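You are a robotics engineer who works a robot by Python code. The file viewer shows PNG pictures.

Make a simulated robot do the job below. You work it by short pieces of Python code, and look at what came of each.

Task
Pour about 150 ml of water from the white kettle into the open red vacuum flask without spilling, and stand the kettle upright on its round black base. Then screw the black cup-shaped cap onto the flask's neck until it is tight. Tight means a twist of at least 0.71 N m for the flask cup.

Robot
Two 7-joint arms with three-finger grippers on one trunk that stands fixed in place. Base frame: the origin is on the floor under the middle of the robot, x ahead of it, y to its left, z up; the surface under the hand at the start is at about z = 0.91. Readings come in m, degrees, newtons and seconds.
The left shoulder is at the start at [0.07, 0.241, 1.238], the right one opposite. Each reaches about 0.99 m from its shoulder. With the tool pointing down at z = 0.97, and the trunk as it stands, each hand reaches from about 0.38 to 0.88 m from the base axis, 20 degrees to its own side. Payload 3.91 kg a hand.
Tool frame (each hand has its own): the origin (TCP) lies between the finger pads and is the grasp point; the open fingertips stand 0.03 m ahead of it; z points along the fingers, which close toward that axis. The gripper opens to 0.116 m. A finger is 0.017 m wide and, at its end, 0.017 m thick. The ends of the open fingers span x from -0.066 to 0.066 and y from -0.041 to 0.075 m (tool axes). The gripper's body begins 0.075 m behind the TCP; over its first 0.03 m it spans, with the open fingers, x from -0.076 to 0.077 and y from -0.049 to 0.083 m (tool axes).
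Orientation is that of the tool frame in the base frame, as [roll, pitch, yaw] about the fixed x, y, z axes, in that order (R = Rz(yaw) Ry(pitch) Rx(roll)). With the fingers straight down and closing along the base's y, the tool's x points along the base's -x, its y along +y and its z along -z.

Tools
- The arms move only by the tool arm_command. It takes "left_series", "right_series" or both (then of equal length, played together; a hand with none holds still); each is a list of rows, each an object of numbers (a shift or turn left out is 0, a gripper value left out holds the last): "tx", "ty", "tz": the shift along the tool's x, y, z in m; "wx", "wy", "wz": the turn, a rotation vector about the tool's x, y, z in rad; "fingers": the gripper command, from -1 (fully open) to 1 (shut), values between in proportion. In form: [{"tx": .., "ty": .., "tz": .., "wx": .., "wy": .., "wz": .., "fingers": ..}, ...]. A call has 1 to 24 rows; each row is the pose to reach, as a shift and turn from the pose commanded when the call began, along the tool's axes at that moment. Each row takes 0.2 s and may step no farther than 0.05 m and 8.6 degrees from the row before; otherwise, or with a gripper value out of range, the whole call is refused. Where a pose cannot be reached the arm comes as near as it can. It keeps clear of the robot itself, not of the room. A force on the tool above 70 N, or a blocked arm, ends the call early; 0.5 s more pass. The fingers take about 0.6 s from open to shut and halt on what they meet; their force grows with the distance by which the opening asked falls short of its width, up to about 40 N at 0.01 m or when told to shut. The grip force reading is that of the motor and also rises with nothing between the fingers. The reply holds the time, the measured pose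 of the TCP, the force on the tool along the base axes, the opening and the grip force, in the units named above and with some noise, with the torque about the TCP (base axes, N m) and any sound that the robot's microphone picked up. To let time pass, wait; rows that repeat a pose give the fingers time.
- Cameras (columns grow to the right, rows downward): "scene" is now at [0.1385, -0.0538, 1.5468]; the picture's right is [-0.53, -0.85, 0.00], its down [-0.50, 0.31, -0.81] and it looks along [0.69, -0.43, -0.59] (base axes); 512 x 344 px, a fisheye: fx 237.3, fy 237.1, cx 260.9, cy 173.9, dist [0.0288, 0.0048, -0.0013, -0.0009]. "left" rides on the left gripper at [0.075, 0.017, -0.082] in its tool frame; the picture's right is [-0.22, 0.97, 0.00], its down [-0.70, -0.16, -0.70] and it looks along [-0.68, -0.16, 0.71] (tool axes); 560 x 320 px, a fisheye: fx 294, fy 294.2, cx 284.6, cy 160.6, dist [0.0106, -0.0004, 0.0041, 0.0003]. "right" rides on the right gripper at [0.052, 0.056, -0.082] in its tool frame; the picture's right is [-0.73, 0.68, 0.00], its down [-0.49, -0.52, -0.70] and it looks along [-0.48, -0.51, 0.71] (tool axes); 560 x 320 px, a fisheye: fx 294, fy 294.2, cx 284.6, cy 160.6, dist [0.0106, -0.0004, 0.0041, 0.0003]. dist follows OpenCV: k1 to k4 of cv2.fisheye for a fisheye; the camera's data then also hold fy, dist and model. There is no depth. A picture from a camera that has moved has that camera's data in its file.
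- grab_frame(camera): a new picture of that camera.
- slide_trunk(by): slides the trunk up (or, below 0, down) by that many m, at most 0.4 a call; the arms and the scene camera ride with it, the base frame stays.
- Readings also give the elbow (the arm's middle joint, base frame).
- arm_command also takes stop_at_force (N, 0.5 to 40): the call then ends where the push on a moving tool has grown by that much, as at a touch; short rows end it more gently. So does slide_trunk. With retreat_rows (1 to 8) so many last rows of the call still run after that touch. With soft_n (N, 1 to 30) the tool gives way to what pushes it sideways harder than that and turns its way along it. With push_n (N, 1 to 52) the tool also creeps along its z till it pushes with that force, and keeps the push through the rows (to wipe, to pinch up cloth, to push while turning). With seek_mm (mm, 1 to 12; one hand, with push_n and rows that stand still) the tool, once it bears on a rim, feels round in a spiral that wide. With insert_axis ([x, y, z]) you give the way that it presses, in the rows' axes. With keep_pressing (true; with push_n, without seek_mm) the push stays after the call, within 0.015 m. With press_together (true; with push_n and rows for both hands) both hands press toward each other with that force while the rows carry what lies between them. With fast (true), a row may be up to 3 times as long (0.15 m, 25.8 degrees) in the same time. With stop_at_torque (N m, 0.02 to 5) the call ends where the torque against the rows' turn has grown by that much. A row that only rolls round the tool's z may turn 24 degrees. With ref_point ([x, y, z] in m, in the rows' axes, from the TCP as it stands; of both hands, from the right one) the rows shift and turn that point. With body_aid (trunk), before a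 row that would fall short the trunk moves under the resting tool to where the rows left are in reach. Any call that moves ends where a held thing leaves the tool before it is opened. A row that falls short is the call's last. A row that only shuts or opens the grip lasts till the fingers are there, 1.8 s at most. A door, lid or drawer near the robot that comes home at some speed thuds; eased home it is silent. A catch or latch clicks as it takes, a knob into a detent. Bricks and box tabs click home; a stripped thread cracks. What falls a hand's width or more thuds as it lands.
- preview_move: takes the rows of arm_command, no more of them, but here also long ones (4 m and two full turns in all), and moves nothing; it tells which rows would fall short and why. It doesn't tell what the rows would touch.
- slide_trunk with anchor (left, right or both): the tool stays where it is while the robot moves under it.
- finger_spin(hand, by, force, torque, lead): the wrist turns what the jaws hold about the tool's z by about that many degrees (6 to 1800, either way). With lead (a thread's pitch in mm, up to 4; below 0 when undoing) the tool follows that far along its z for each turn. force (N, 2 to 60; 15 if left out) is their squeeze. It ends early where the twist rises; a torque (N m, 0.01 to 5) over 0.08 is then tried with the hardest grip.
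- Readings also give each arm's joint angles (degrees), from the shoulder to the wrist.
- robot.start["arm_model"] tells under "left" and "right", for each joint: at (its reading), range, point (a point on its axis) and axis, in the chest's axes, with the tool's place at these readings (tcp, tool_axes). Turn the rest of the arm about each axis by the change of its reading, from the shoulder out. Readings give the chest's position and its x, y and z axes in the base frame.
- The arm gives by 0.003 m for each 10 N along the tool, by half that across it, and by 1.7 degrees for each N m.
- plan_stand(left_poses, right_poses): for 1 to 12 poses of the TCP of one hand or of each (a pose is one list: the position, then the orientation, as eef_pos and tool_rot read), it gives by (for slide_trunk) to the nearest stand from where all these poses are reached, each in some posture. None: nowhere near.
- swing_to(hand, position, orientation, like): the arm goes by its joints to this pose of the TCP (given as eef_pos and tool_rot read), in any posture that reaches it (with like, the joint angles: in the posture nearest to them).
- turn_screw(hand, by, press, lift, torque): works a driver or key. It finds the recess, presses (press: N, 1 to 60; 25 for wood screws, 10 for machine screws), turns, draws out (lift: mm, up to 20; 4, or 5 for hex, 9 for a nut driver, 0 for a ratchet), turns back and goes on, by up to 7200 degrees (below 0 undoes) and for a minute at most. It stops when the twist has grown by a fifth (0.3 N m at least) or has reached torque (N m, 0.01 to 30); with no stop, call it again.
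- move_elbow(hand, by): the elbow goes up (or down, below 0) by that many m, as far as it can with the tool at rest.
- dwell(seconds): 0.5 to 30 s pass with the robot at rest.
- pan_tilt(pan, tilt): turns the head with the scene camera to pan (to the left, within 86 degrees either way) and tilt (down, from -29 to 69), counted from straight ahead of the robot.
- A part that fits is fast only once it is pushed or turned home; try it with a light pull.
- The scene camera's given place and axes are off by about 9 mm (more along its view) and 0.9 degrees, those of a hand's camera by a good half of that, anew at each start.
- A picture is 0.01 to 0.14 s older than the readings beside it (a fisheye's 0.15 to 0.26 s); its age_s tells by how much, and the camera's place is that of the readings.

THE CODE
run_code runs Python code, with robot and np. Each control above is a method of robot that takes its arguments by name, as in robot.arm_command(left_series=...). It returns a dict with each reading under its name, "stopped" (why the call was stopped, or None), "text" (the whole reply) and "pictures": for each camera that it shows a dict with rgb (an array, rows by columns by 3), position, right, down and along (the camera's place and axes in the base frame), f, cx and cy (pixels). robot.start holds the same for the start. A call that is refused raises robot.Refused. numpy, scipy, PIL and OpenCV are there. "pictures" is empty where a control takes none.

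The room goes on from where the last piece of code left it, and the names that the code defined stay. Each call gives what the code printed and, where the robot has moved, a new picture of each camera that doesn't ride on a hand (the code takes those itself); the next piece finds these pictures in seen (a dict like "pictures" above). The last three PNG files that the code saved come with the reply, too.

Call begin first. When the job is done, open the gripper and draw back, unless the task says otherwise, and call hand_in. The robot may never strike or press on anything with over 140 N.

Request:
begin()

```text
The code runs in /workdir/runs/start0.
time_s: 0.0
left_eef_pos: [0.5072, 0.0865, 1.4957]
left_tool_rot: [-180.0, 0.1, 180.0]
left_contact_force: [-0.2, 0.1, 0.5]
left_moment: [-0.04, -0.02, 0.02]
left_grip_width: 0.116
left_gripper_force: 0.1
left_joint angles: [165.7, 8.8, 38.8, 68.1, 32.7, -133.2, 81.5]
left_elbow: [0.185, 0.2795, 1.5886]
right_eef_pos: [0.61, -0.3895, 1.3734]
right_tool_rot: [179.9, 0.0, 180.0]
right_contact_force: [-0.4, 0.3, -0.2]
right_moment: [-0.01, 0.0, 0.01]
right_grip_width: 0.1159
right_gripper_force: 0.0
right_joint angles: [160.7, 18.3, 3.5, 69.2, 125.3, 111.4, 140.4]
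right_elbow: [0.2183, -0.3556, 1.559]
trunk travel left (down, up): [-0.775, 0.065]
chest position: [0.0051, -0.0019, 1.2384]
chest axes: [[1.0, -0.0004, -0.0035], [0.0004, 1.0, 0.0009], [0.0035, -0.0009, 1.0]]
head pan, tilt: [-32.3, 35.6]
at 0 s; pictures: scene
```

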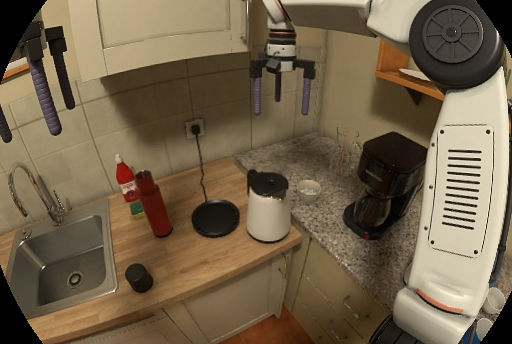

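```python
from PIL import Image
import cv2, json
s=robot.start
print({k:(v if k not in('pictures',) else list(v)) for k,v in s.items()})
for k,v in s['pictures']['scene'].items():
    if k!='rgb': print(k,v)
def save(p,name,sc=2,box=None):
    im=Image.fromarray(p['rgb'] if isinstance(p,dict) else p)
    if box: im=im.crop(box)
    im.resize((int(im.width*sc),int(im.height*sc)),Image.LANCZOS).save(name)
S0=s['pictures']['scene']
save(S0,'s.png',3)
r=robot.grab_frame(camera='left');print(r.keys()); L0=r['pictures']['left'];save(L0,'l.png')
r=robot.grab_frame(camera='right'); R0=r['pictures']['right'];save(R0,'r.png')
print(r['text'])
```

```text
{'stopped': None, 'text': 'time_s: 0.0\nleft_eef_pos: [0.5072, 0.0865, 1.4957]\nleft_tool_rot: [-180.0, 0.1, 180.0]\nleft_contact_force: [-0.2, 0.1, 0.5]\nleft_moment: [-0.04, -0.02, 0.02]\nleft_grip_width: 0.116\nleft_gripper_force: 0.1\nleft_joint angles: [165.7, 8.8, 38.8, 68.1, 32.7, -133.2, 81.5]\nleft_elbow: [0.185, 0.2795, 1.5886]\nright_eef_pos: [0.61, -0.3895, 1.3734]\nright_tool_rot: [179.9, 0.0, 180.0]\nright_contact_force: [-0.4, 0.3, -0.2]\nright_moment: [-0.01, 0.0, 0.01]\nright_grip_width: 0.1159\nright_gripper_force: 0.0\nright_joint angles: [160.7, 18.3, 3.5, 69.2, 125.3, 111.4, 140.4]\nright_elbow: [0.2183, -0.3556, 1.559]\ntrunk travel left (down, up): [-0.775, 0.065]\nchest position: [0.0051, -0.0019, 1.2384]\nchest axes: [[1.0, -0.0004, -0.0035], [0.0004, 1.0, 0.0009], [0.0035, -0.0009, 1.0]]\nhead pan, tilt: [-32.3, 35.6]', 'time_s': 0.0, 'left_eef_pos': [0.5072, 0.0865, 1.4957], 'left_tool_rot': [-180.0, 0.1, 180.0], 'left_contact_force': [-0.2, 0.1, 0.5], 'left_moment': [-0.04, -0.02, 0.02], 'left_grip_width': 0.116, 'left_gripper_force': 0.1, 'left_joint angles': [165.7, 8.8, 38.8, 68.1, 32.7, -133.2, 81.5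], 'left_elbow': [0.185, 0.2795, 1.5886], 'right_eef_pos': [0.61, -0.3895, 1.3734], 'right_tool_rot': [179.9, 0.0, 180.0], 'right_contact_force': [-0.4, 0.3, -0.2], 'right_moment': [-0.01, 0.0, 0.01], 'right_grip_width': 0.1159, 'right_gripper_force': 0.0, 'right_joint angles': [160.7, 18.3, 3.5, 69.2, 125.3, 111.4, 140.4], 'right_elbow': [0.2183, -0.3556, 1.559], 'trunk travel left (down, up)': [-0.775, 0.065], 'chest position': [0.0051, -0.0019, 1.2384], 'chest axes': [[1.0, -0.0004, -0.0035], [0.0004, 1.0, 0.0009], [0.0035, -0.0009, 1.0]], 'head pan, tilt': [-32.3, 35.6], 'pictures': ['scene', 'right', 'left'], 'arm_model': {'left': {'at': [165.69, 8.83, 38.81, 68.08, 32.72, -133.18, 81.53], 'range': [[-66.0, 170.0], [-23.0, 147.0], [-147.0, 147.0], [2.0, 144.0], [-164.0, 164.0], [-164.0, 164.0], [-172.0, 172.0]], 'point': [[0.0657, 0.1662, 0.0005], [0.0657, 0.2421, 0.0004], [0.0924, 0.2592, 0.1068], [0.1802, 0.279, 0.3519], [0.2794, 0.2267, 0.4155], [0.4949, 0.0896, 0.4867], [0.4952, 0.0896, 0.4317]], 'axis': [[0.0, -1.0, 0.0009], [-0.9698, 0.0002, 0.2437], [-0.2408, -0.1543, -0.9582], [0.5787, 0.7697, -0.2694], [-0.8127, 0.517, -0.2686], [-0.8597, -0.1269, 0.4948], [-0.0064, 0.001, 1.0]], 'slides': [False, False, False, False, False, False, False], 'tcp': [0.4963, 0.0894, 0.2617], 'tool_axes': [[-1.0, 0.0003, -0.0064], [0.0003, 1.0, -0.001], [0.0064, -0.001, -1.0]]}, 'right': {'at': [160.67, 18.33, 3.47, 69.15, 125.31, 111.43, 140.41], 'range': [[-66.0, 170.0], [-23.0, 147.0], [-147.0, 147.0], [2.0, 144.0], [-164.0, 164.0], [-164.0, 164.0], [-172.0, 172.0]], 'point': [[0.0657, -0.164, 0.0007], [0.0657, -0.2399, 0.0008], [0.1002, -0.2747, 0.1004], [0.2117, -0.3541, 0.3228], [0.3347, -0.3716, 0.3574], [0.5992, -0.387, 0.3655], [0.5996, -0.3871, 0.3105]], 'axis': [[0.0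, -1.0, 0.0009], [0.9448, -0.0003, -0.3277], [0.3111, -0.3137, 0.8971], [0.0457, 0.9478, 0.3155], [0.9978, -0.0583, 0.0303], [0.5553, 0.6668, -0.497], [0.0065, -0.0007, -1.0]], 'slides': [False, False, False, False, False, False, False], 'tcp': [0.6007, -0.3872, 0.1405], 'tool_axes': [[-1.0, 0.0003, -0.0065], [0.0003, 1.0, -0.0007], [0.0065, -0.0007, -1.0]]}}}
position [ 0.1385 -0.0538  1.5468]
right [-0.5343 -0.8453  0.0011]
down [-0.4951  0.3119 -0.811 ]
along [ 0.6852 -0.4338 -0.5851]
f 237.3
cx 260.9
cy 173.9
fy 237.1
dist [ 0.0288  0.0048 -0.0013 -0.0009]
model fisheye
age_s 0.189
dict_keys(['stopped', 'text', 'taken', 'pictures'])
taken
at 0 s; pictures: s.png, l.png, r.png
```

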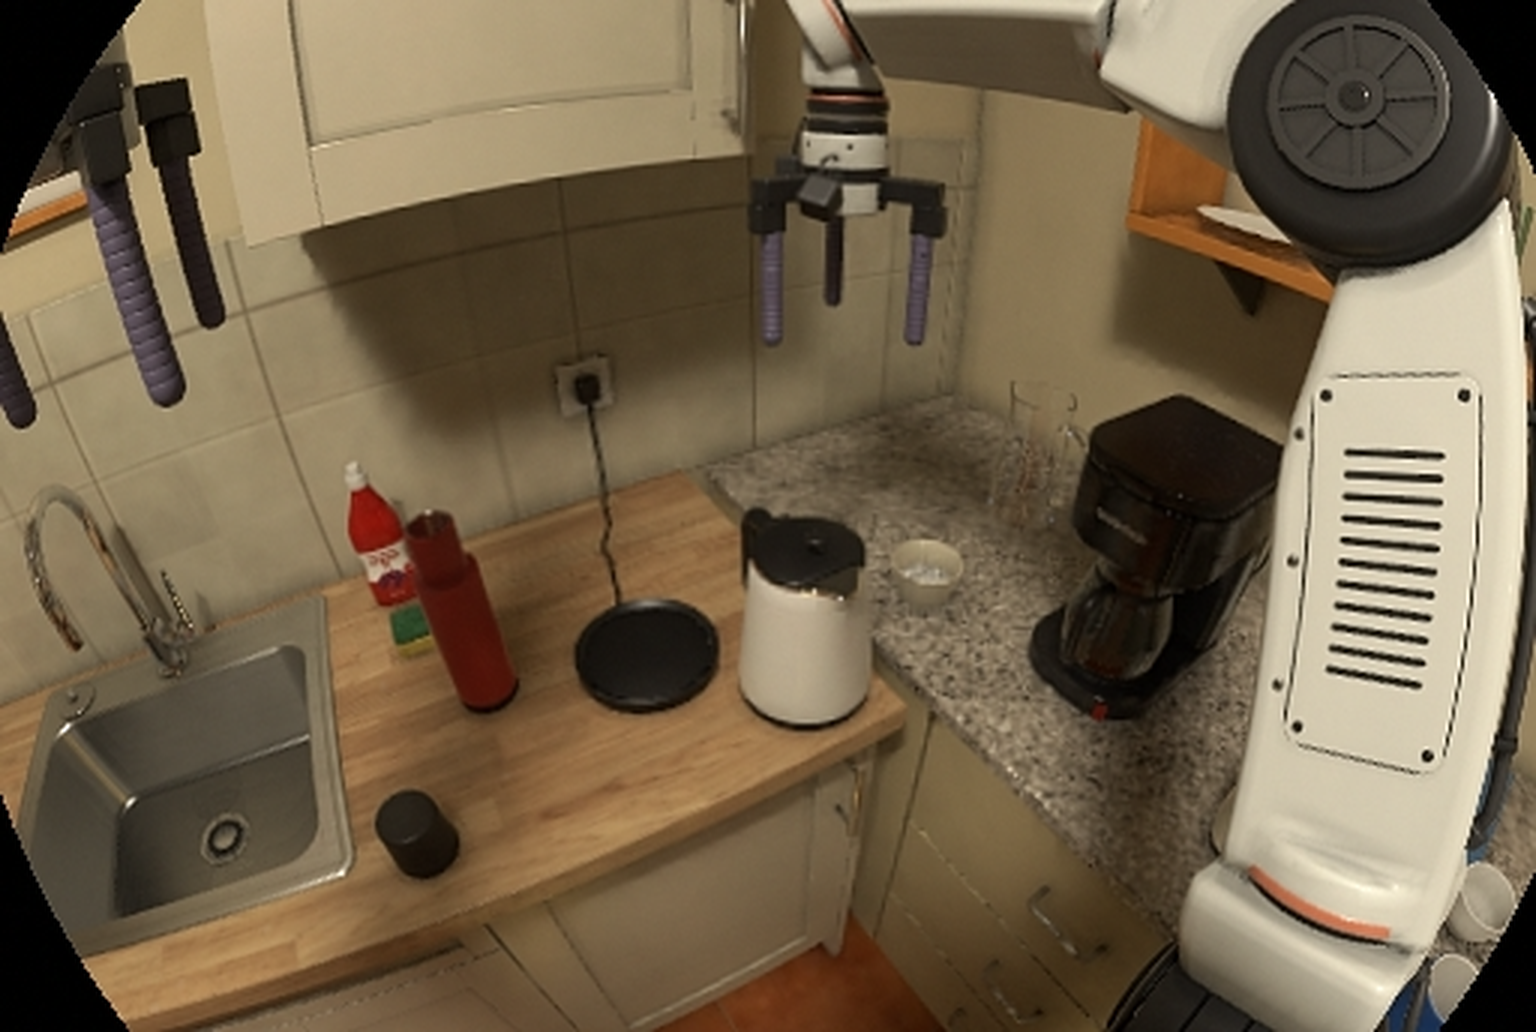

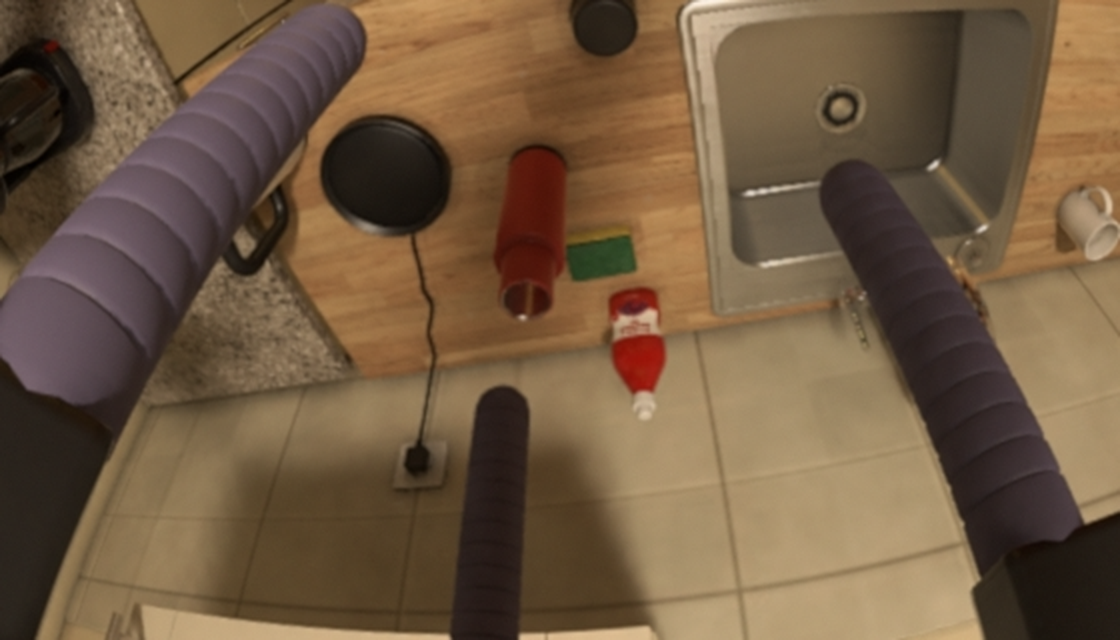

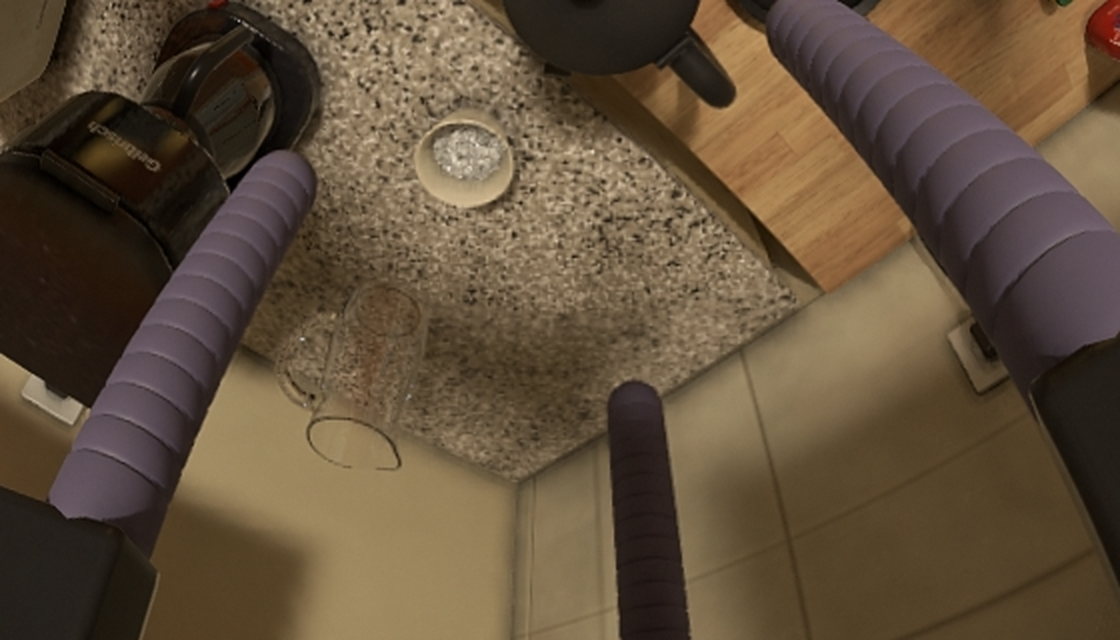

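```python
from scipy.spatial.transform import Rotation as Rot
np.set_printoptions(precision=4,suppress=True)
def camR(p): return np.array([p['right'],p['down'],p['along']],float)
def ray(p,u,v):
    x=(u-p['cx'])/p['f']; y=(v-p['cy'])/p.get('fy',p['f']); td=np.hypot(x,y); k=p['dist']; t=td
    for _ in range(15):
        t2=t*t; f=t*(1+k[0]*t2+k[1]*t2**2+k[2]*t2**3+k[3]*t2**4)-td
        t-=f/(1+3*k[0]*t2+5*k[1]*t2**2+7*k[2]*t2**3+9*k[3]*t2**4)
    d=np.array([np.sin(t)*x/td,np.sin(t)*y/td,np.cos(t)]) if td>1e-9 else np.array([0,0,1.])
    d=camR(p).T@d
    return d/np.linalg.norm(d)
def proj(p,P):
    P=np.atleast_2d(np.array(P,float)); c=(P-np.array(p['position']))@camR(p).T
    r=np.hypot(c[:,0],c[:,1])+1e-12; t=np.arctan2(r,c[:,2]); k=p['dist'];t2=t*t
    td=t*(1+k[0]*t2+k[1]*t2**2+k[2]*t2**3+k[3]*t2**4)
    return np.c_[p['cx']+p['f']*td*c[:,0]/r,p['cy']+p.get('fy',p['f'])*td*c[:,1]/r]
def onz(p,u,v,z):
    d=ray(p,u,v);o=np.array(p['position']);return o+d*(z-o[2])/d[2]
def tri(obs):
    A=np.zeros((3,3));b=np.zeros(3)
    for p,u,v in obs:
        d=ray(p,u,v);M=np.eye(3)-np.outer(d,d);A+=M;b+=M@np.array(p['position'])
    X=np.linalg.solve(A,b)
    return X,[np.round(proj(p,X)[0]-[u,v],1).tolist() for p,u,v in obs]
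def px(x,y,sc,box=(0,0)): return ((x+.5)/sc-.5+box[0],(y+.5)/sc-.5+box[1])
print('flask mouth',tri([(S0,*px(429,523,3)),(L0,*px(527,299,2))]))
print('cap top',tri([(S0,*px(408,817,3)),(L0,*px(605,26,2))]))
print('base',tri([(S0,*px(647,652,3)),(L0,*px(385,175,2))]))
print('handle top',tri([(S0,*px(757,515,3)),(R0,*px(718,90,2))]))
print('lid knob',tri([(S0,*px(815,546,3)),(R0,*px(590,-5,2))]))
print('bowl',tri([(S0,*px(927,562,3)),(R0,*px(464,163,2))]))
print('soap top',tri([(S0,*px(352,467,3)),(L0,*px(644,412,2))]))
print('plug',tri([(S0,*px(587,387,3)),(L0,*px(417,459,2))]))
print('cab corner',tri([(S0,*px(248,246,3)),(L0,*px(653,628,2))]))
print('cab corner R',tri([(S0,*px(752,155,3)),(L0,*px(140,605,2))]))
print('counter corner',tri([(S0,*px(688,472,3)),(L0,*px(360,377,2)),(R0,*px(826,292,2))]))
for n,(x,y) in dict(kb=(803,728),kl=(741,685),kr=(872,680),fb=(489,712),edge=(905,718),e2=(500,915)).items(): print(n,onz(S0,*px(x,y,3),0.91))
save(S0,'s.png',7,(200,150,330,260))
```

```text
flask mouth (array([ 0.8187, -0.0336,  1.133 ]), [[-1.0, 1.5], [-2.0, 2.0]])
cap top (array([0.6171, 0.0971, 0.9402]), [[-1.3, 1.4], [-2.2, 1.6]])
base (array([ 0.7607, -0.2371,  0.8858]), [[-0.8, 1.3], [-1.4, 1.5]])
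handle top (array([ 0.7264, -0.3784,  1.0766]), [[-2.8, -0.6], [-7.0, 0.1]])
lid knob (array([ 0.6174, -0.3878,  1.0963]), [[-2.1, -0.0], [-5.3, 1.0]])
bowl (array([ 0.6716, -0.619 ,  0.9354]), [[-1.2, 0.3], [-2.4, 1.1]])
soap top (array([1.0871, 0.0537, 1.0972]), [[-0.9, 1.3], [-1.6, 1.7]])
plug (array([ 1.174 , -0.3306,  1.0705]), [[-0.6, 1.3], [-1.1, 1.6]])
cab corner (array([0.8794, 0.0643, 1.4539]), [[-0.2, 0.5], [-0.5, 0.9]])
cab corner R (array([ 0.8587, -0.4673,  1.4536]), [[-0.0, -0.0], [-0.0, 0.0]])
counter corner (array([ 1.1359, -0.4664,  0.8934]), [[-3.1, -0.6], [-0.9, 0.2], [-4.9, -0.7]])
kb [ 0.5426 -0.3354  0.91  ]
kl [ 0.6349 -0.3089  0.91  ]
kr [ 0.5581 -0.4439  0.91  ]
fb [ 0.7466 -0.0274  0.91  ]
edge [ 0.4907 -0.4399  0.91  ]
e2 [0.4921 0.0383 0.91  ]
at 0 s; pictures: s.png
```

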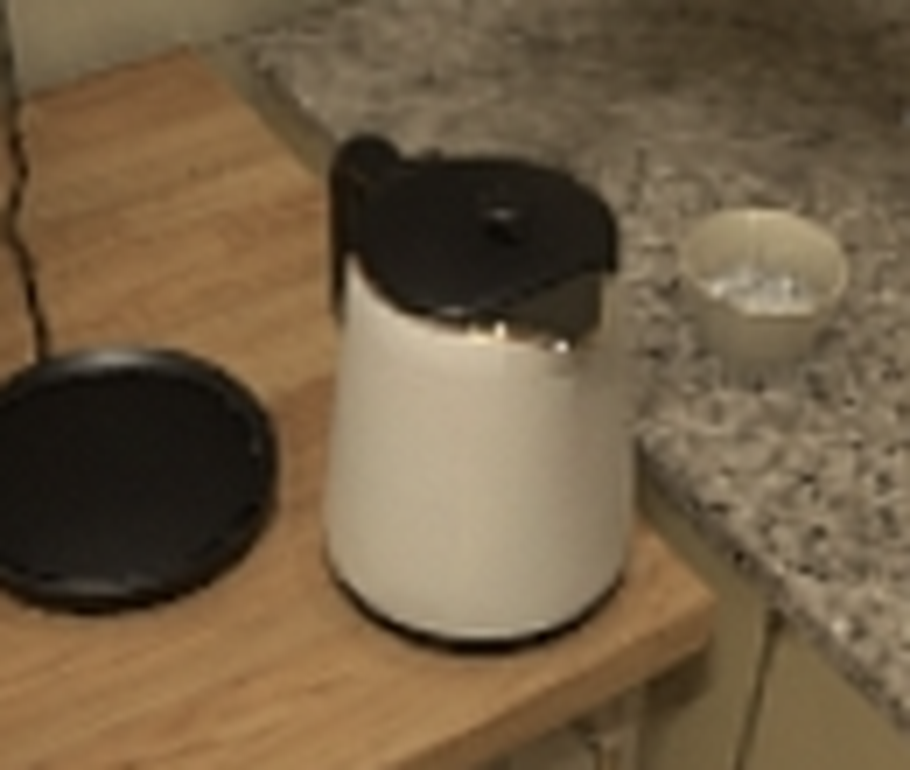

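```python
ST=dict(robot.start)
def upd(r):
    global ST
    if 'left_eef_pos' in r: ST=r
    return r
def pose(h,r=None):
    r=r or ST
    return np.array(r[h+'_eef_pos']),Rot.from_euler('xyz',r[h+'_tool_rot'],degrees=True).as_matrix()
def eul(R): return Rot.from_matrix(R).as_euler('xyz',degrees=True).tolist()
def Rz(a): return Rot.from_euler('z',a,degrees=True).as_matrix()
def Rax(ax,a): ax=np.array(ax,float);return Rot.from_rotvec(ax/np.linalg.norm(ax)*np.radians(a)).as_matrix()
RD=np.diag([-1.,1,-1])
def row(p0,R0_,p,R,f=None):
    t=R0_.T@(np.array(p)-p0); w=Rot.from_matrix(R0_.T@R).as_rotvec()
    d=dict(tx=t[0],ty=t[1],tz=t[2],wx=w[0],wy=w[1],wz=w[2]); d={k:float(v) for k,v in d.items()}
    if f is not None: d['fingers']=float(f)
    return d
def show(r,h):
    print(h,'t',r['time_s'],'pos',r[h+'_eef_pos'],'rot',r[h+'_tool_rot'],'F',r[h+'_contact_force'],'M',r[h+'_moment'],'w',r[h+'_grip_width'],r[h+'_gripper_force'],'q',r[h+'_joint angles'],'elb',r[h+'_elbow'],'STOP' if r['stopped'] else '',r['stopped'] or '')
    for l in r['text'].split('\n'):
        k=l.split(':')[0]
        if not(k.startswith('left_') or k.startswith('right_') or k.startswith('chest') or k in('time_s','head pan, tilt','trunk travel left (down, up)')): print('  >>',l)
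def goto(h,p=None,R=None,f=None,step=0.03,ang=6,quiet=False,**kw):
    p0,R0_=pose(h); p=p0 if p is None else np.array(p,float); R=R0_ if R is None else R
    w=Rot.from_matrix(R0_.T@R).as_rotvec()
    n=max(1,int(np.ceil(max(np.linalg.norm(p-p0)/step,np.degrees(np.linalg.norm(w))/ang))))
    W=[(p0+(p-p0)*i/n,R0_@Rot.from_rotvec(w*i/n).as_matrix()) for i in range(n+1)]
    for a in range(0,n,24):
        r=upd(robot.arm_command(**{h+'_series':[row(*W[a],*x,f) for x in W[a+1:a+25]]},**kw))
        if r['stopped']: break
    if not quiet or r['stopped']: show(r,h)
    return r
def prev(h,p,R):
    p0,R0_=pose(h); r=robot.preview_move(**{h+'_series':[row(p0,R0_,p,R)]}); print(r['text'])
def grab(c): return robot.grab_frame(camera=c)['pictures'][c]
prev('right',[0.50,-0.27,1.30],RD)
r=goto('right',[0.50,-0.27,1.30],RD)
print(r['text'],r['pictures'].keys())
R1=grab('right');save(R1,'r.png',2.5)
```

```text
every row is in reach
right t 4.7 pos [0.498, -0.2665, 1.2988] rot [179.9, -0.1, 180.0] F [0.4, 0.1, -0.2] M [0.01, -0.03, -0.02] w 0.1159 0.0 q [121.5, 57.1, 93.4, 105.2, 54.6, 149.4, 172.9] elb [0.2617, -0.5348, 1.3563]  
  >> right joints allow a turn about the tool's z of: [10.0, -350.0]
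time_s: 4.7
left_eef_pos: [0.5057, 0.087, 1.4956]
left_tool_rot: [179.9, 0.0, 180.0]
left_contact_force: [-0.7, -0.5, -0.4]
left_moment: [0.03, 0.0, 0.02]
left_grip_width: 0.116
left_gripper_force: 0.1
left_joint angles: [165.7, 8.7, 38.8, 67.9, 33.0, -133.5, 81.7]
left_elbow: [0.1844, 0.2751, 1.5893]
right_eef_pos: [0.498, -0.2665, 1.2988]
right_tool_rot: [179.9, -0.1, 180.0]
right_contact_force: [0.4, 0.1, -0.2]
right_moment: [0.01, -0.03, -0.02]
right_grip_width: 0.1159
right_gripper_force: 0.0
right_joint angles: [121.5, 57.1, 93.4, 105.2, 54.6, 149.4, 172.9]
right_elbow: [0.2617, -0.5348, 1.3563]
right joints allow a turn about the tool's z of: [10.0, -350.0]
trunk travel left (down, up): [-0.775, 0.065]
chest position: [0.0036, -0.0008, 1.2366]
chest axes: [[1.0, 0.0, -0.0033], [0.0, 1.0, 0.0009], [0.0033, -0.0009, 1.0]]
head pan, tilt: [-32.3, 35.6] dict_keys([])
at 5 s; pictures: scene, r.png
```

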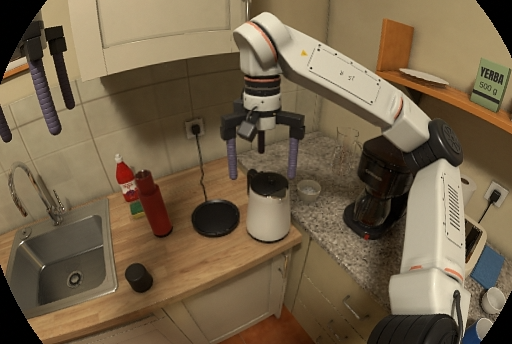

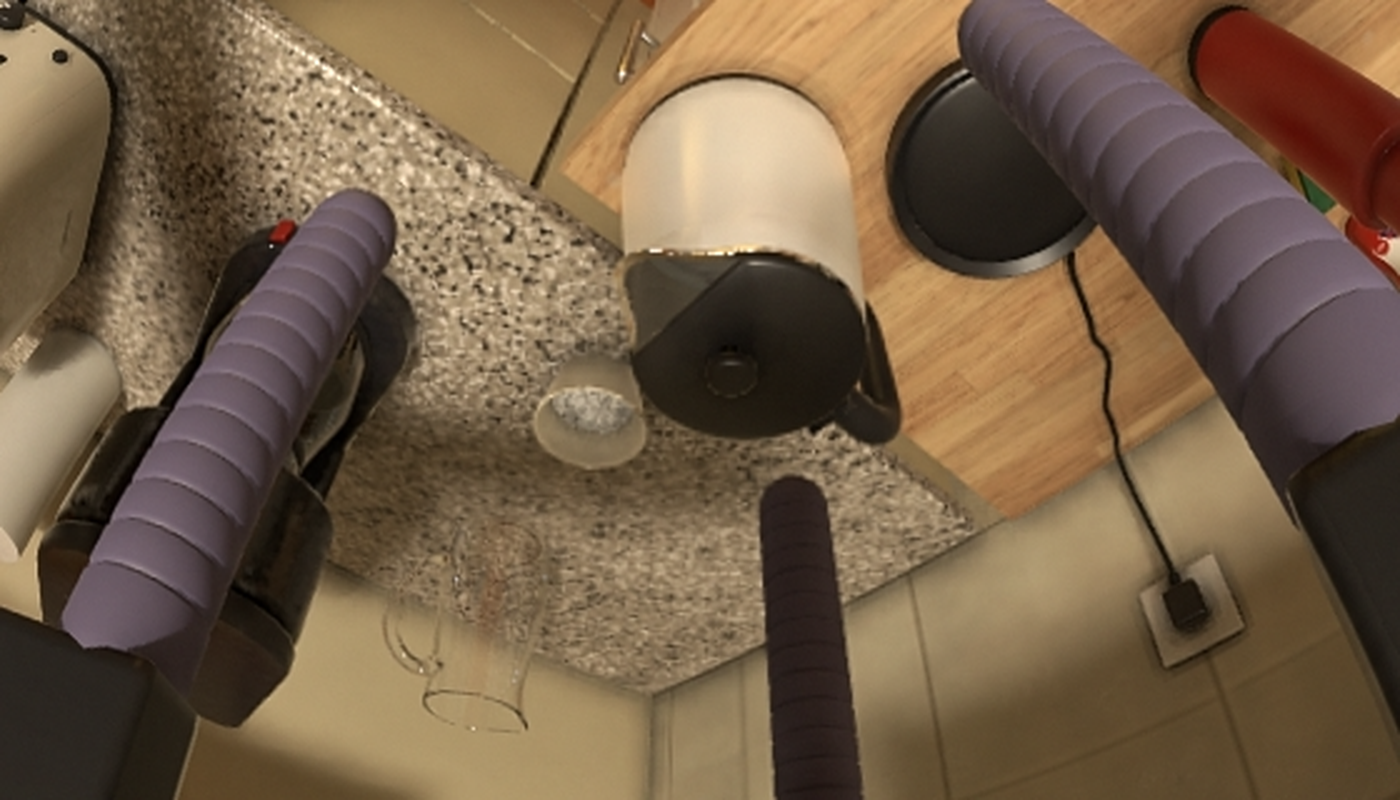

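```python
AM=robot.start['arm_model']
def chest(r=None):
    r=r or ST
    return np.array(r['chest position']),np.array(r['chest axes']).T
def fk(h,q,dz=0):
    m=AM[h]; T=np.eye(3); t=np.zeros(3); pts=[];axs=[]
    for i in range(7):
        a=np.array(m['axis'][i]);a=a/np.linalg.norm(a);p=np.array(m['point'][i])
        pts.append(T@p+t);axs.append(T@a)
        Ri=Rot.from_rotvec(a*np.radians(q[i]-m['at'][i])).as_matrix()
        t=T@(p-Ri@p)+t; T=T@Ri
    c,C=chest(); c=c+[0,0,dz]
    return C@(T@np.array(m['tcp'])+t)+c, C@T@np.array(m['tool_axes']).T, np.array(pts)@C.T+c, np.array(axs)@C.T
for h in('left','right'):
    p,R,pts,_=fk(h,ST[h+'_joint angles']);print(p,eul(R),pose(h)[0]);print(pts)
r=goto('right',[0.66,-0.22,1.22],RD)
R2=grab('right');save(R2,'r2.png',2.5)
r=goto('right',[0.73,-0.24,1.18],RD)
R3=grab('right');save(R3,'r3.png',2.5)
```

```text
[0.5003 0.0879 1.4976] [179.9350002530612, 0.1396036237803829, 179.9447310810661] [0.5057 0.087  1.4956]
[[0.0693 0.1654 1.237 ]
 [0.0693 0.2413 1.237 ]
 [0.0963 0.2581 1.3434]
 [0.1849 0.2771 1.5883]
 [0.2842 0.2247 1.6517]
 [0.4998 0.0876 1.7226]
 [0.4999 0.0877 1.6676]]
[ 0.4936 -0.2654  1.3008] [179.94096304075975, 0.10404156641197392, 179.8500348046222] [ 0.498  -0.2665  1.2988]
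[[ 0.0693 -0.1648  1.2369]
 [ 0.0693 -0.2407  1.237 ]
 [ 0.1207 -0.3339  1.2685]
 [ 0.2629 -0.5338  1.358 ]
 [ 0.3505 -0.4627  1.4206]
 [ 0.4931 -0.2657  1.5258]
 [ 0.4933 -0.2656  1.4708]]
right t 6.6 pos [0.6606, -0.2226, 1.2202] rot [-179.9, 0.1, 179.9] F [-0.9, -0.3, -0.4] M [0.02, -0.02, -0.01] w 0.1159 0.1 q [106.0, 39.4, 95.7, 80.4, 47.8, 137.2, 171.3] elb [0.3645, -0.4537, 1.3248]  
  >> right joints allow a turn about the tool's z of: [20.0, -350.0]
right t 7.8 pos [0.7309, -0.2391, 1.1808] rot [-179.9, 0.1, 179.9] F [-0.2, -0.4, -0.8] M [0.02, 0.0, 0.01] w 0.1159 0.2 q [102.4, 32.8, 94.0, 64.6, 47.1, 131.0, 165.1] elb [0.3907, -0.4148, 1.3134]  
  >> right joints allow a turn about the tool's z of: [10.0, -340.0]
at 8 s; pictures: scene, r2.png, r3.png
```

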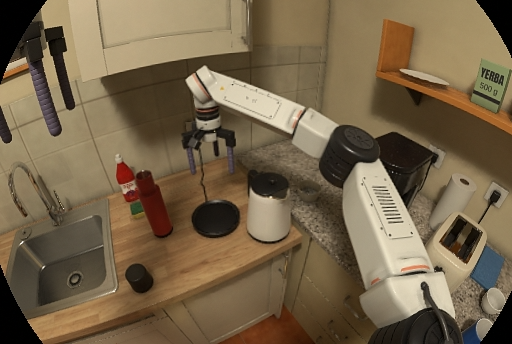

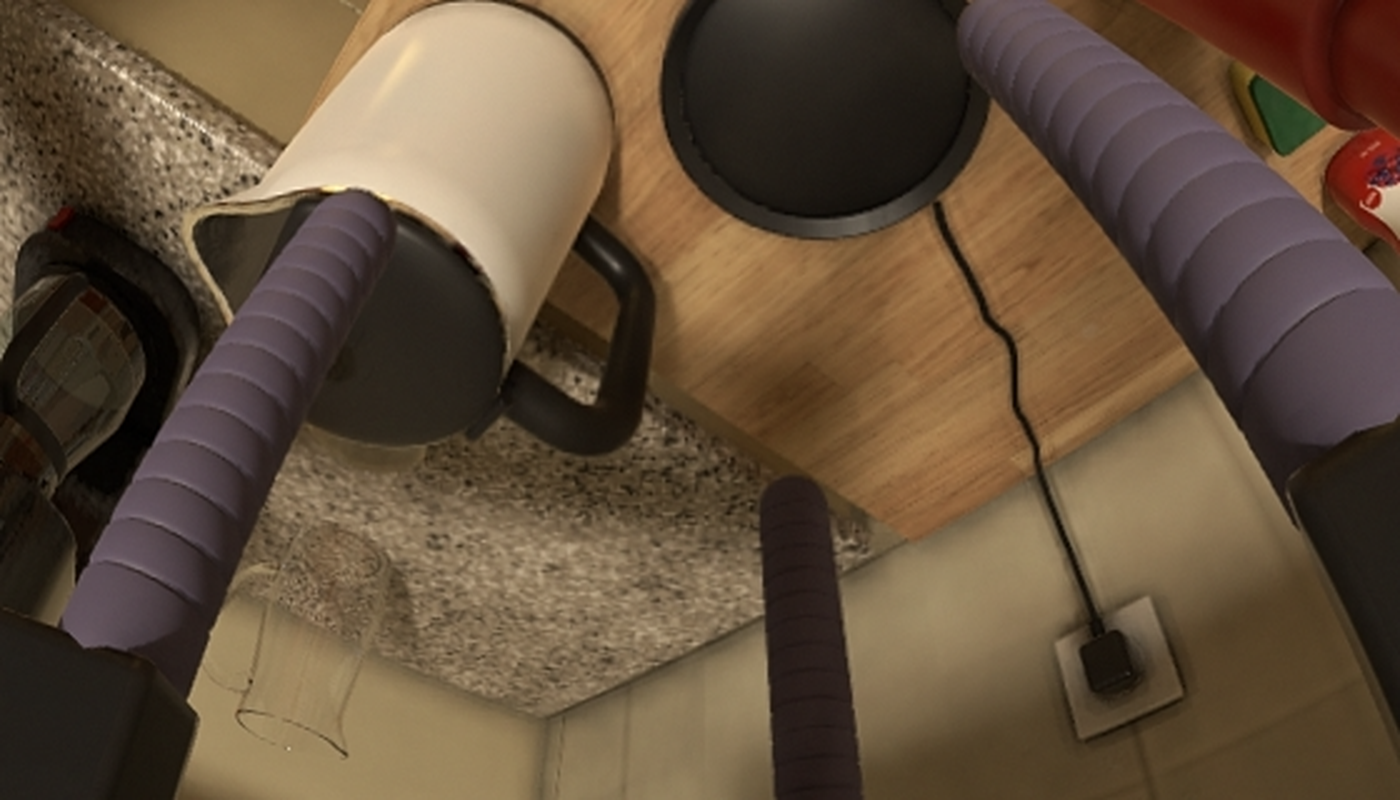

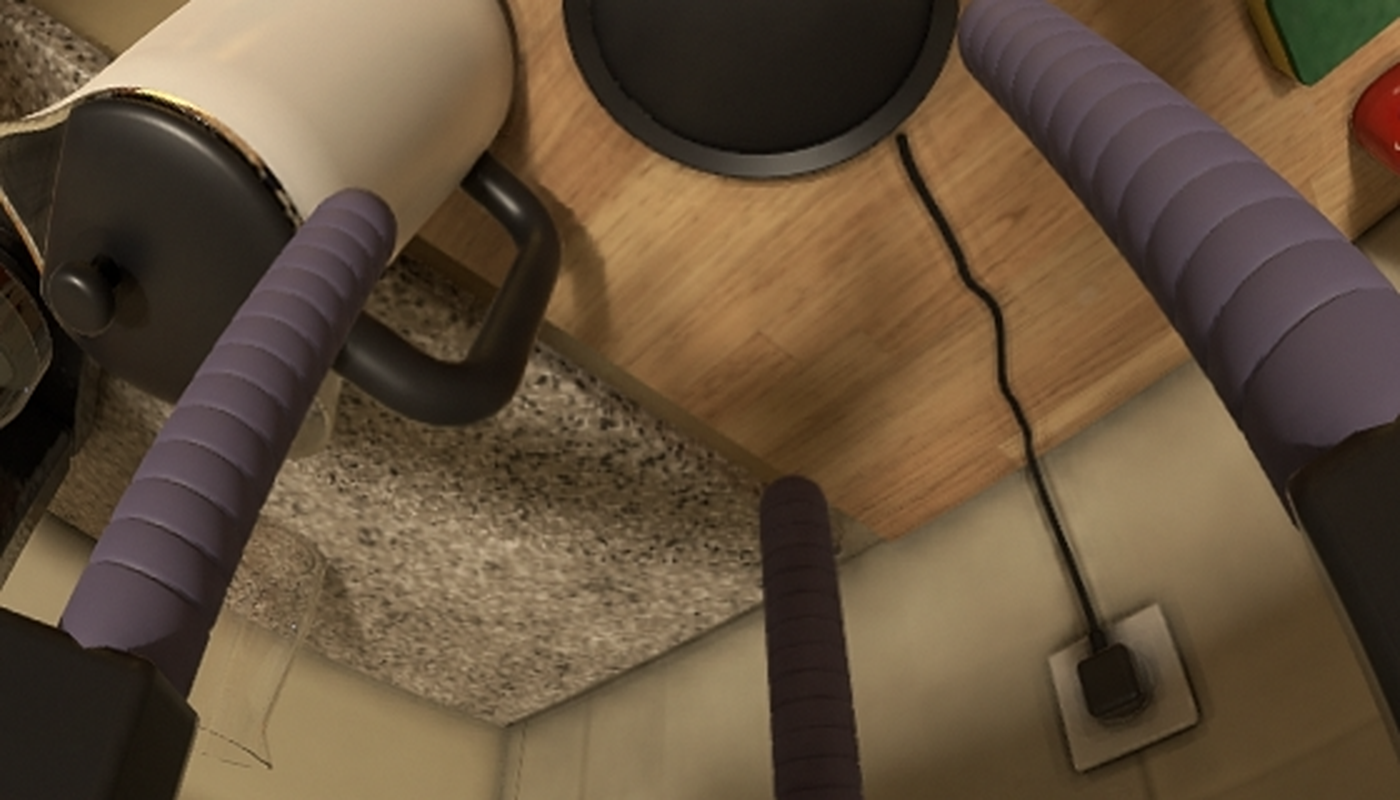

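```python
V=[]
def view(h,name=None,sc=2):
    r=upd(robot.dwell(seconds=0.5)); p=grab(h); p['cam']=h; p['tool']=pose(h); V.append(p)
    if name: save(p,name,sc)
    return p
view('right')
goto('right',[0.70,-0.33,1.20],Rz(60)@RD); view('right','a.png')
goto('right',[0.70,-0.45,1.20],Rz(130)@RD); view('right')
goto('right',[0.68,-0.50,1.20],Rz(175)@RD); view('right','b.png')
goto('right',[0.72,-0.44,1.19],Rz(235)@RD); view('right','c.png')
```

```text
right t 11.7 pos [0.6999, -0.3321, 1.2007] rot [179.6, 0.2, -119.7] F [0.6, 0.4, 1.3] M [-0.01, 0.01, -0.02] w 0.1159 0.0 q [110.9, 43.7, 83.4, 70.1, 55.9, 128.4, 100.6] elb [0.3422, -0.4725, 1.3365]  
  >> right joints allow a turn about the tool's z of: [100.0, -270.0]
right t 15.0 pos [0.7001, -0.4485, 1.2025] rot [179.8, -0.2, -50.1] F [-0.2, 0.7, 0.1] M [-0.03, -0.02, 0.0] w 0.1159 0.0 q [118.0, 48.1, 70.0, 62.3, 61.9, 124.0, 19.1] elb [0.3129, -0.497, 1.3545]  
  >> right joints allow a turn about the tool's z of: [160.0, -190.0]
right t 17.5 pos [0.6803, -0.5011, 1.2008] rot [179.9, 0.1, -5.0] F [-0.1, -0.4, -0.7] M [0.06, 0.03, 0.0] w 0.1159 0.1 q [122.3, 51.9, 63.3, 62.2, 64.9, 122.2, -30.3] elb [0.2899, -0.5139, 1.3632]  
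  >> right joints allow a turn about the tool's z of: [210.0, -140.0]
right t 20.5 pos [0.7199, -0.4391, 1.1892] rot [179.8, 0.2, 55.4] F [0.5, -0.8, -0.4] M [0.02, 0.02, -0.01] w 0.1159 0.2 q [119.2, 43.8, 63.0, 58.2, 70.4, 118.0, -84.7] elb [0.3279, -0.4741, 1.3629]  
  >> right joints allow a turn about the tool's z of: [290.0, -80.0]
at 21 s; pictures: scene, a.png, b.png, c.png
```

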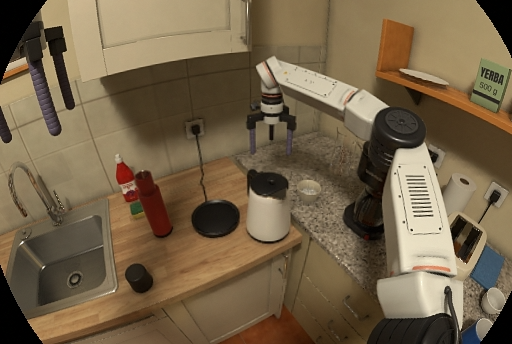

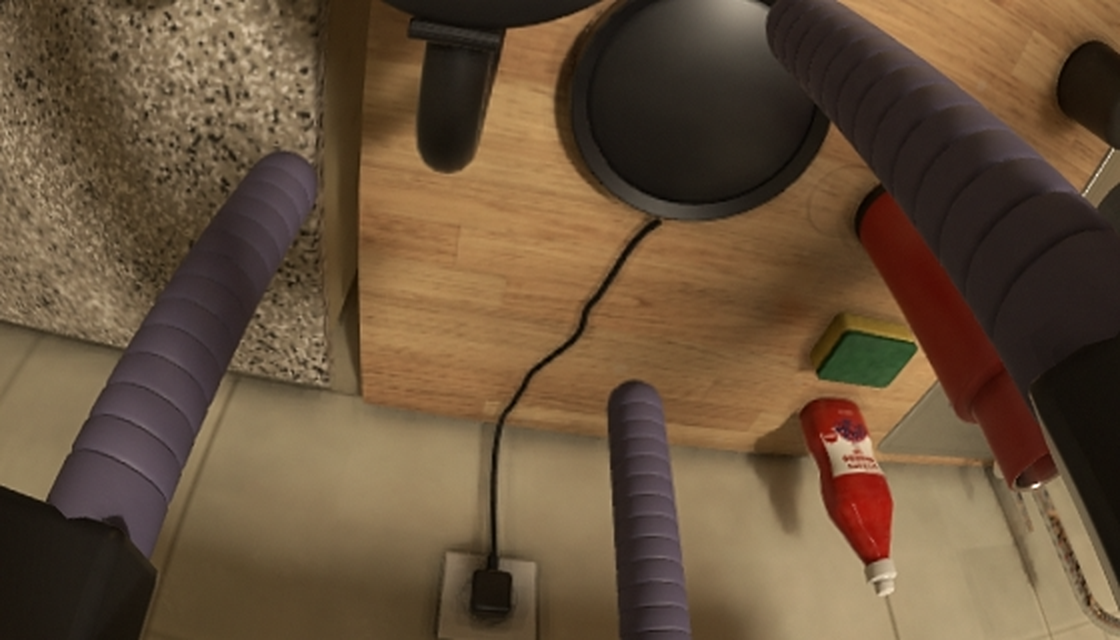

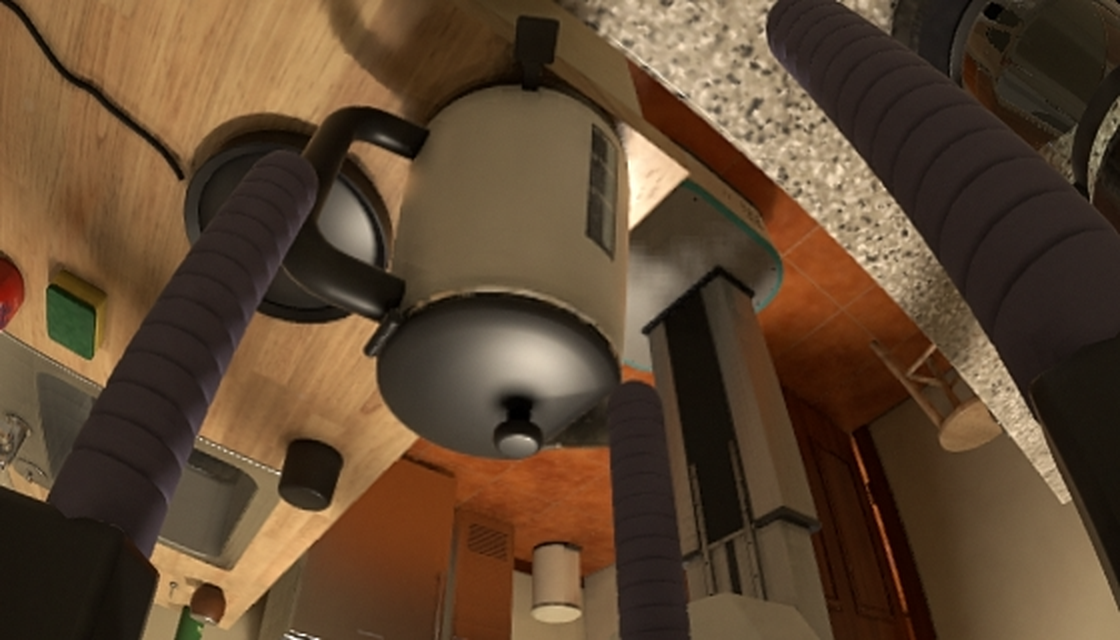

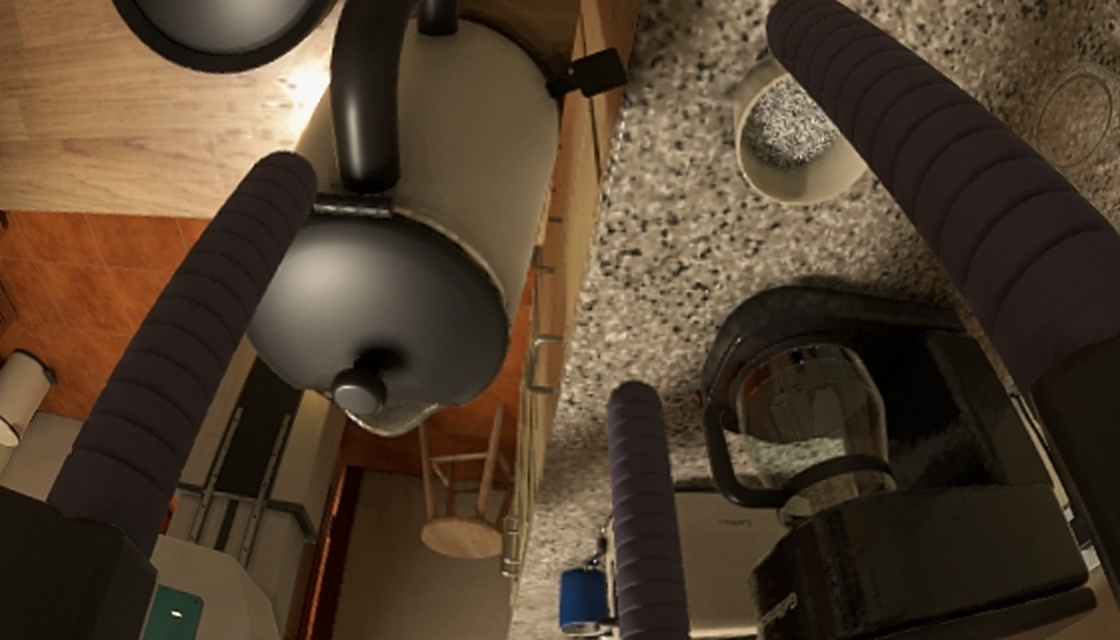

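```python
goto('right',[0.70,-0.48,1.22],Rz(290)@RD,quiet=True); view('right')
goto('right',[0.66,-0.50,1.22],Rz(350)@RD,quiet=True) if False else None
goto('right',[0.70,-0.42,1.26],Rz(200)@RD,quiet=True); view('right')
goto('right',[0.66,-0.40,1.22],Rz(110)@RD,quiet=True); view('right')
goto('right',[0.60,-0.42,1.22],Rz(60)@RD); view('right')
def ortho(p,z,x0=0.4,x1=1.15,y0=-0.9,y1=0.3,res=0.001):
    xs=np.arange(x1,x0,-res);ys=np.arange(y1,y0,-res)
    X,Y=np.meshgrid(xs,ys,indexing='ij');uv=proj(p,np.c_[X.ravel(),Y.ravel(),np.full(X.size,z)]).astype(np.float32).reshape(*X.shape,2)
    return cv2.remap(p['rgb'],uv[...,0],uv[...,1],cv2.INTER_CUBIC),uv
def fmask(p):
    m=np.full(p['rgb'].shape[:2],255,np.uint8)
    if p['cam']=='right':
        for pl in ([(250,150),(300,135),(335,185),(175,560),(175,640),(0,640),(0,470),(40,470)],[(595,370),(675,370),(705,640),(595,640)],[(750,0),(880,0),(1120,200),(1120,640),(1060,640),(1010,400),(750,50)]):
            cv2.fillPoly(m,[np.array(pl)//2],0)
    elif p['cam']=='left':
        for pl in ([(290,0),(380,0),(380,70),(130,440),(70,640),(0,640),(0,270)],[(460,380),(545,380),(535,640),(440,640)],[(805,150),(880,150),(1120,510),(1120,640),(960,640),(805,210)]):
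            cv2.fillPoly(m,[np.array(pl)//2],0)
    return m
sift=cv2.SIFT_create(contrastThreshold=0.01)
def feats(p,z=0.88,**k):
    o,uv=ortho(p,z,**k); m=cv2.remap(fmask(p),uv[...,0],uv[...,1],cv2.INTER_NEAREST); m=cv2.erode(m,np.ones((9,9)))
    g=cv2.createCLAHE(2.0,(12,12)).apply(cv2.cvtColor(o,cv2.COLOR_RGB2GRAY))
    kp,d=sift.detectAndCompute(g,m)
    xy=np.array([k.pt for k in kp],np.float32)
    puv=cv2.remap(uv,xy[:,:1],xy[:,1:],cv2.INTER_LINEAR)[:,0]
    return xy,puv,d,np.array([k.angle for k in kp])
for p in (R0,R1,R2): p['cam']='right'
F=[feats(p) for p in V]
def matches(F):
    M=[]
    bf=cv2.BFMatcher()
    for i in range(len(F)):
        for j in range(i+1,len(F)):
            mm=bf.knnMatch(F[i][2],F[j][2],k=2)
            g=[(a.queryIdx,a.trainIdx) for a,b in mm if a.distance<0.75*b.distance and np.linalg.norm(F[i][0][a.queryIdx]-F[j][0][a.trainIdx])<50 and abs((F[i][3][a.queryIdx]-F[j][3][a.trainIdx]+180)%360-180)<20]
            if len(g)>4: print((i,j,len(g)),end=' '); M+=[(i,j,F[i][1][a],F[j][1][b]) for a,b in g]
    return M
M=matches(F)
```

```text
right t 34.1 pos [0.598, -0.4192, 1.2199] rot [-179.9, -0.2, -120.0] F [-0.5, 0.8, 0.9] M [0.05, 0.02, 0.01] w 0.1159 0.0 q [118.6, 62.7, 80.8, 88.5, 51.7, 135.5, 95.8] elb [0.2468, -0.5569, 1.3299]  
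  >> right joints allow a turn about the tool's z of: [90.0, -270.0]
(0, 1, 160) (0, 2, 36) (0, 3, 40) (0, 5, 61) (0, 7, 109) (0, 8, 180) (1, 2, 178) (1, 3, 94) (1, 4, 88) (1, 5, 388) (1, 6, 11) (1, 7, 240) (1, 8, 525) (2, 3, 163) (2, 4, 23) (2, 6, 9) (2, 7, 389) (2, 8, 60) (3, 4, 154) (3, 5, 147) (3, 6, 122) (3, 7, 124) (3, 8, 13) (4, 5, 758) (4, 6, 238) (4, 7, 70) (4, 8, 256) (5, 6, 148) (5, 7, 83) (5, 8, 571) (6, 7, 29) (6, 8, 16) (7, 8, 226)
at 35 s; pictures: scene
```

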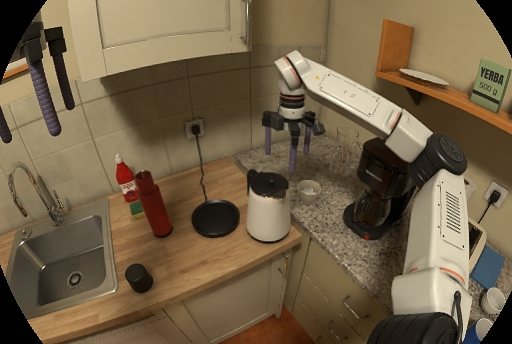

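```python
from scipy.optimize import least_squares
def rays(p,uv):
    uv=np.atleast_2d(uv).astype(float)
    x=(uv[:,0]-p['cx'])/p['f']; y=(uv[:,1]-p['cy'])/p['fy']; td=np.hypot(x,y)+1e-12; k=p['dist']; t=td.copy()
    for _ in range(6):
        t2=t*t; f=t*(1+k[0]*t2+k[1]*t2**2+k[2]*t2**3+k[3]*t2**4)-td
        t-=f/(1+3*k[0]*t2+5*k[1]*t2**2+7*k[2]*t2**3+9*k[3]*t2**4)
    return np.c_[np.sin(t)*x/td,np.sin(t)*y/td,np.cos(t)]@camR(p)
def corr(p,c,d=np.zeros(6)):
    q=dict(p);Rc=camR(p).T; U,_,Vt=np.linalg.svd(Rc);Rc=U@Vt
    q['position']=np.array(p['position'])+Rc@c[3:6]+d[3:]
    Rn=Rot.from_rotvec(d[:3]).as_matrix()@Rc@Rot.from_rotvec(c[:3]).as_matrix()
    q['right'],q['down'],q['along']=Rn.T
    return q
def group(M):
    G={}
    for i,j,a,b in M: G.setdefault((i,j),[]).append(np.r_[a,b])
    return {k:np.array(v)[np.random.RandomState(0).permutation(len(v))[:120]] for k,v in G.items()}
G=group(M)
def hit(p,uv,z):
    d=rays(p,uv);o=np.array(p['position']);return o+d*((z-o[2])/d[:,2])[:,None]
gran={k:hit(V[k[0]],v[:,:2],0.88)[:,1]<-0.49 for k,v in G.items()}
n=len(V)
def res(x):
    C=[corr(V[i],x[:6],x[8+6*i:14+6*i]) for i in range(n)];out=[]
    for (i,j),v in G.items():
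        out.append((proj(C[j],hit(C[i],v[:,:2],np.where(gran[i,j],x[7],x[6])))-v[:,2:]).ravel())
    pri=np.r_[x[:3]/0.008,x[3:6]/0.004,(x[8:].reshape(-1,6)/np.r_[[0.002]*3,[0.0007]*3]).ravel()]
    e=np.concatenate(out); e=np.sign(e)*np.sqrt(np.log1p((e/0.5)**2))
    return np.r_[e,pri]
x0=np.zeros(8+6*n);x0[6:8]=0.88
sol=least_squares(res,x0,x_scale=0.001,max_nfev=40);x=sol.x
print(np.degrees(x[:3]),x[3:6],x[6:8],np.median(abs(sol.fun)));print(x[8:].reshape(-1,6)*[57.3,57.3,57.3,1000,1000,1000])
print(np.sqrt(np.diag(np.linalg.inv(sol.jac.T@sol.jac)))[:8], sum((~g).sum() for g in gran.values()))
CAL={'right':x[:6].copy(),'left':np.zeros(6),'scene':np.zeros(6)}
VC=[corr(V[i],x[:6],x[8+6*i:14+6*i]) for i in range(n)]
save(V[5],'a.png');save(V[6],'b.png');save(V[7],'c.png')
```

```text
[0.3658 0.3585 0.2981] [-0.0004 -0.0002 -0.0001] [0.9055 0.9056] 0.2716882451921916
[[ 0.1188  0.0045  0.0587 -0.2791 -0.0996 -0.5734]
 [ 0.0111  0.0387  0.0093  0.4361  0.3457 -0.0122]
 [-0.008   0.0675  0.046  -0.2026 -0.2888  2.1211]
 [ 0.0033  0.0769  0.0187  1.3866 -0.171  -0.4355]
 [ 0.1516  0.142   0.0237 -0.7719 -0.8495 -0.685 ]
 [ 0.0539  0.0703 -0.0033 -0.443   0.4976 -0.7678]
 [ 0.11    0.0009 -0.0589 -0.1437 -0.1494  0.1071]
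 [-0.0092  0.0426 -0.0807  0.1227  0.1431  0.5228]
 [ 0.1122  0.0847 -0.0118 -0.1056  0.5718 -0.2773]]
[0.0007 0.0025 0.0025 0.0005 0.0028 0.0029 0.0042 0.0042] 1209
at 35 s; pictures: a.png, b.png, c.png
```

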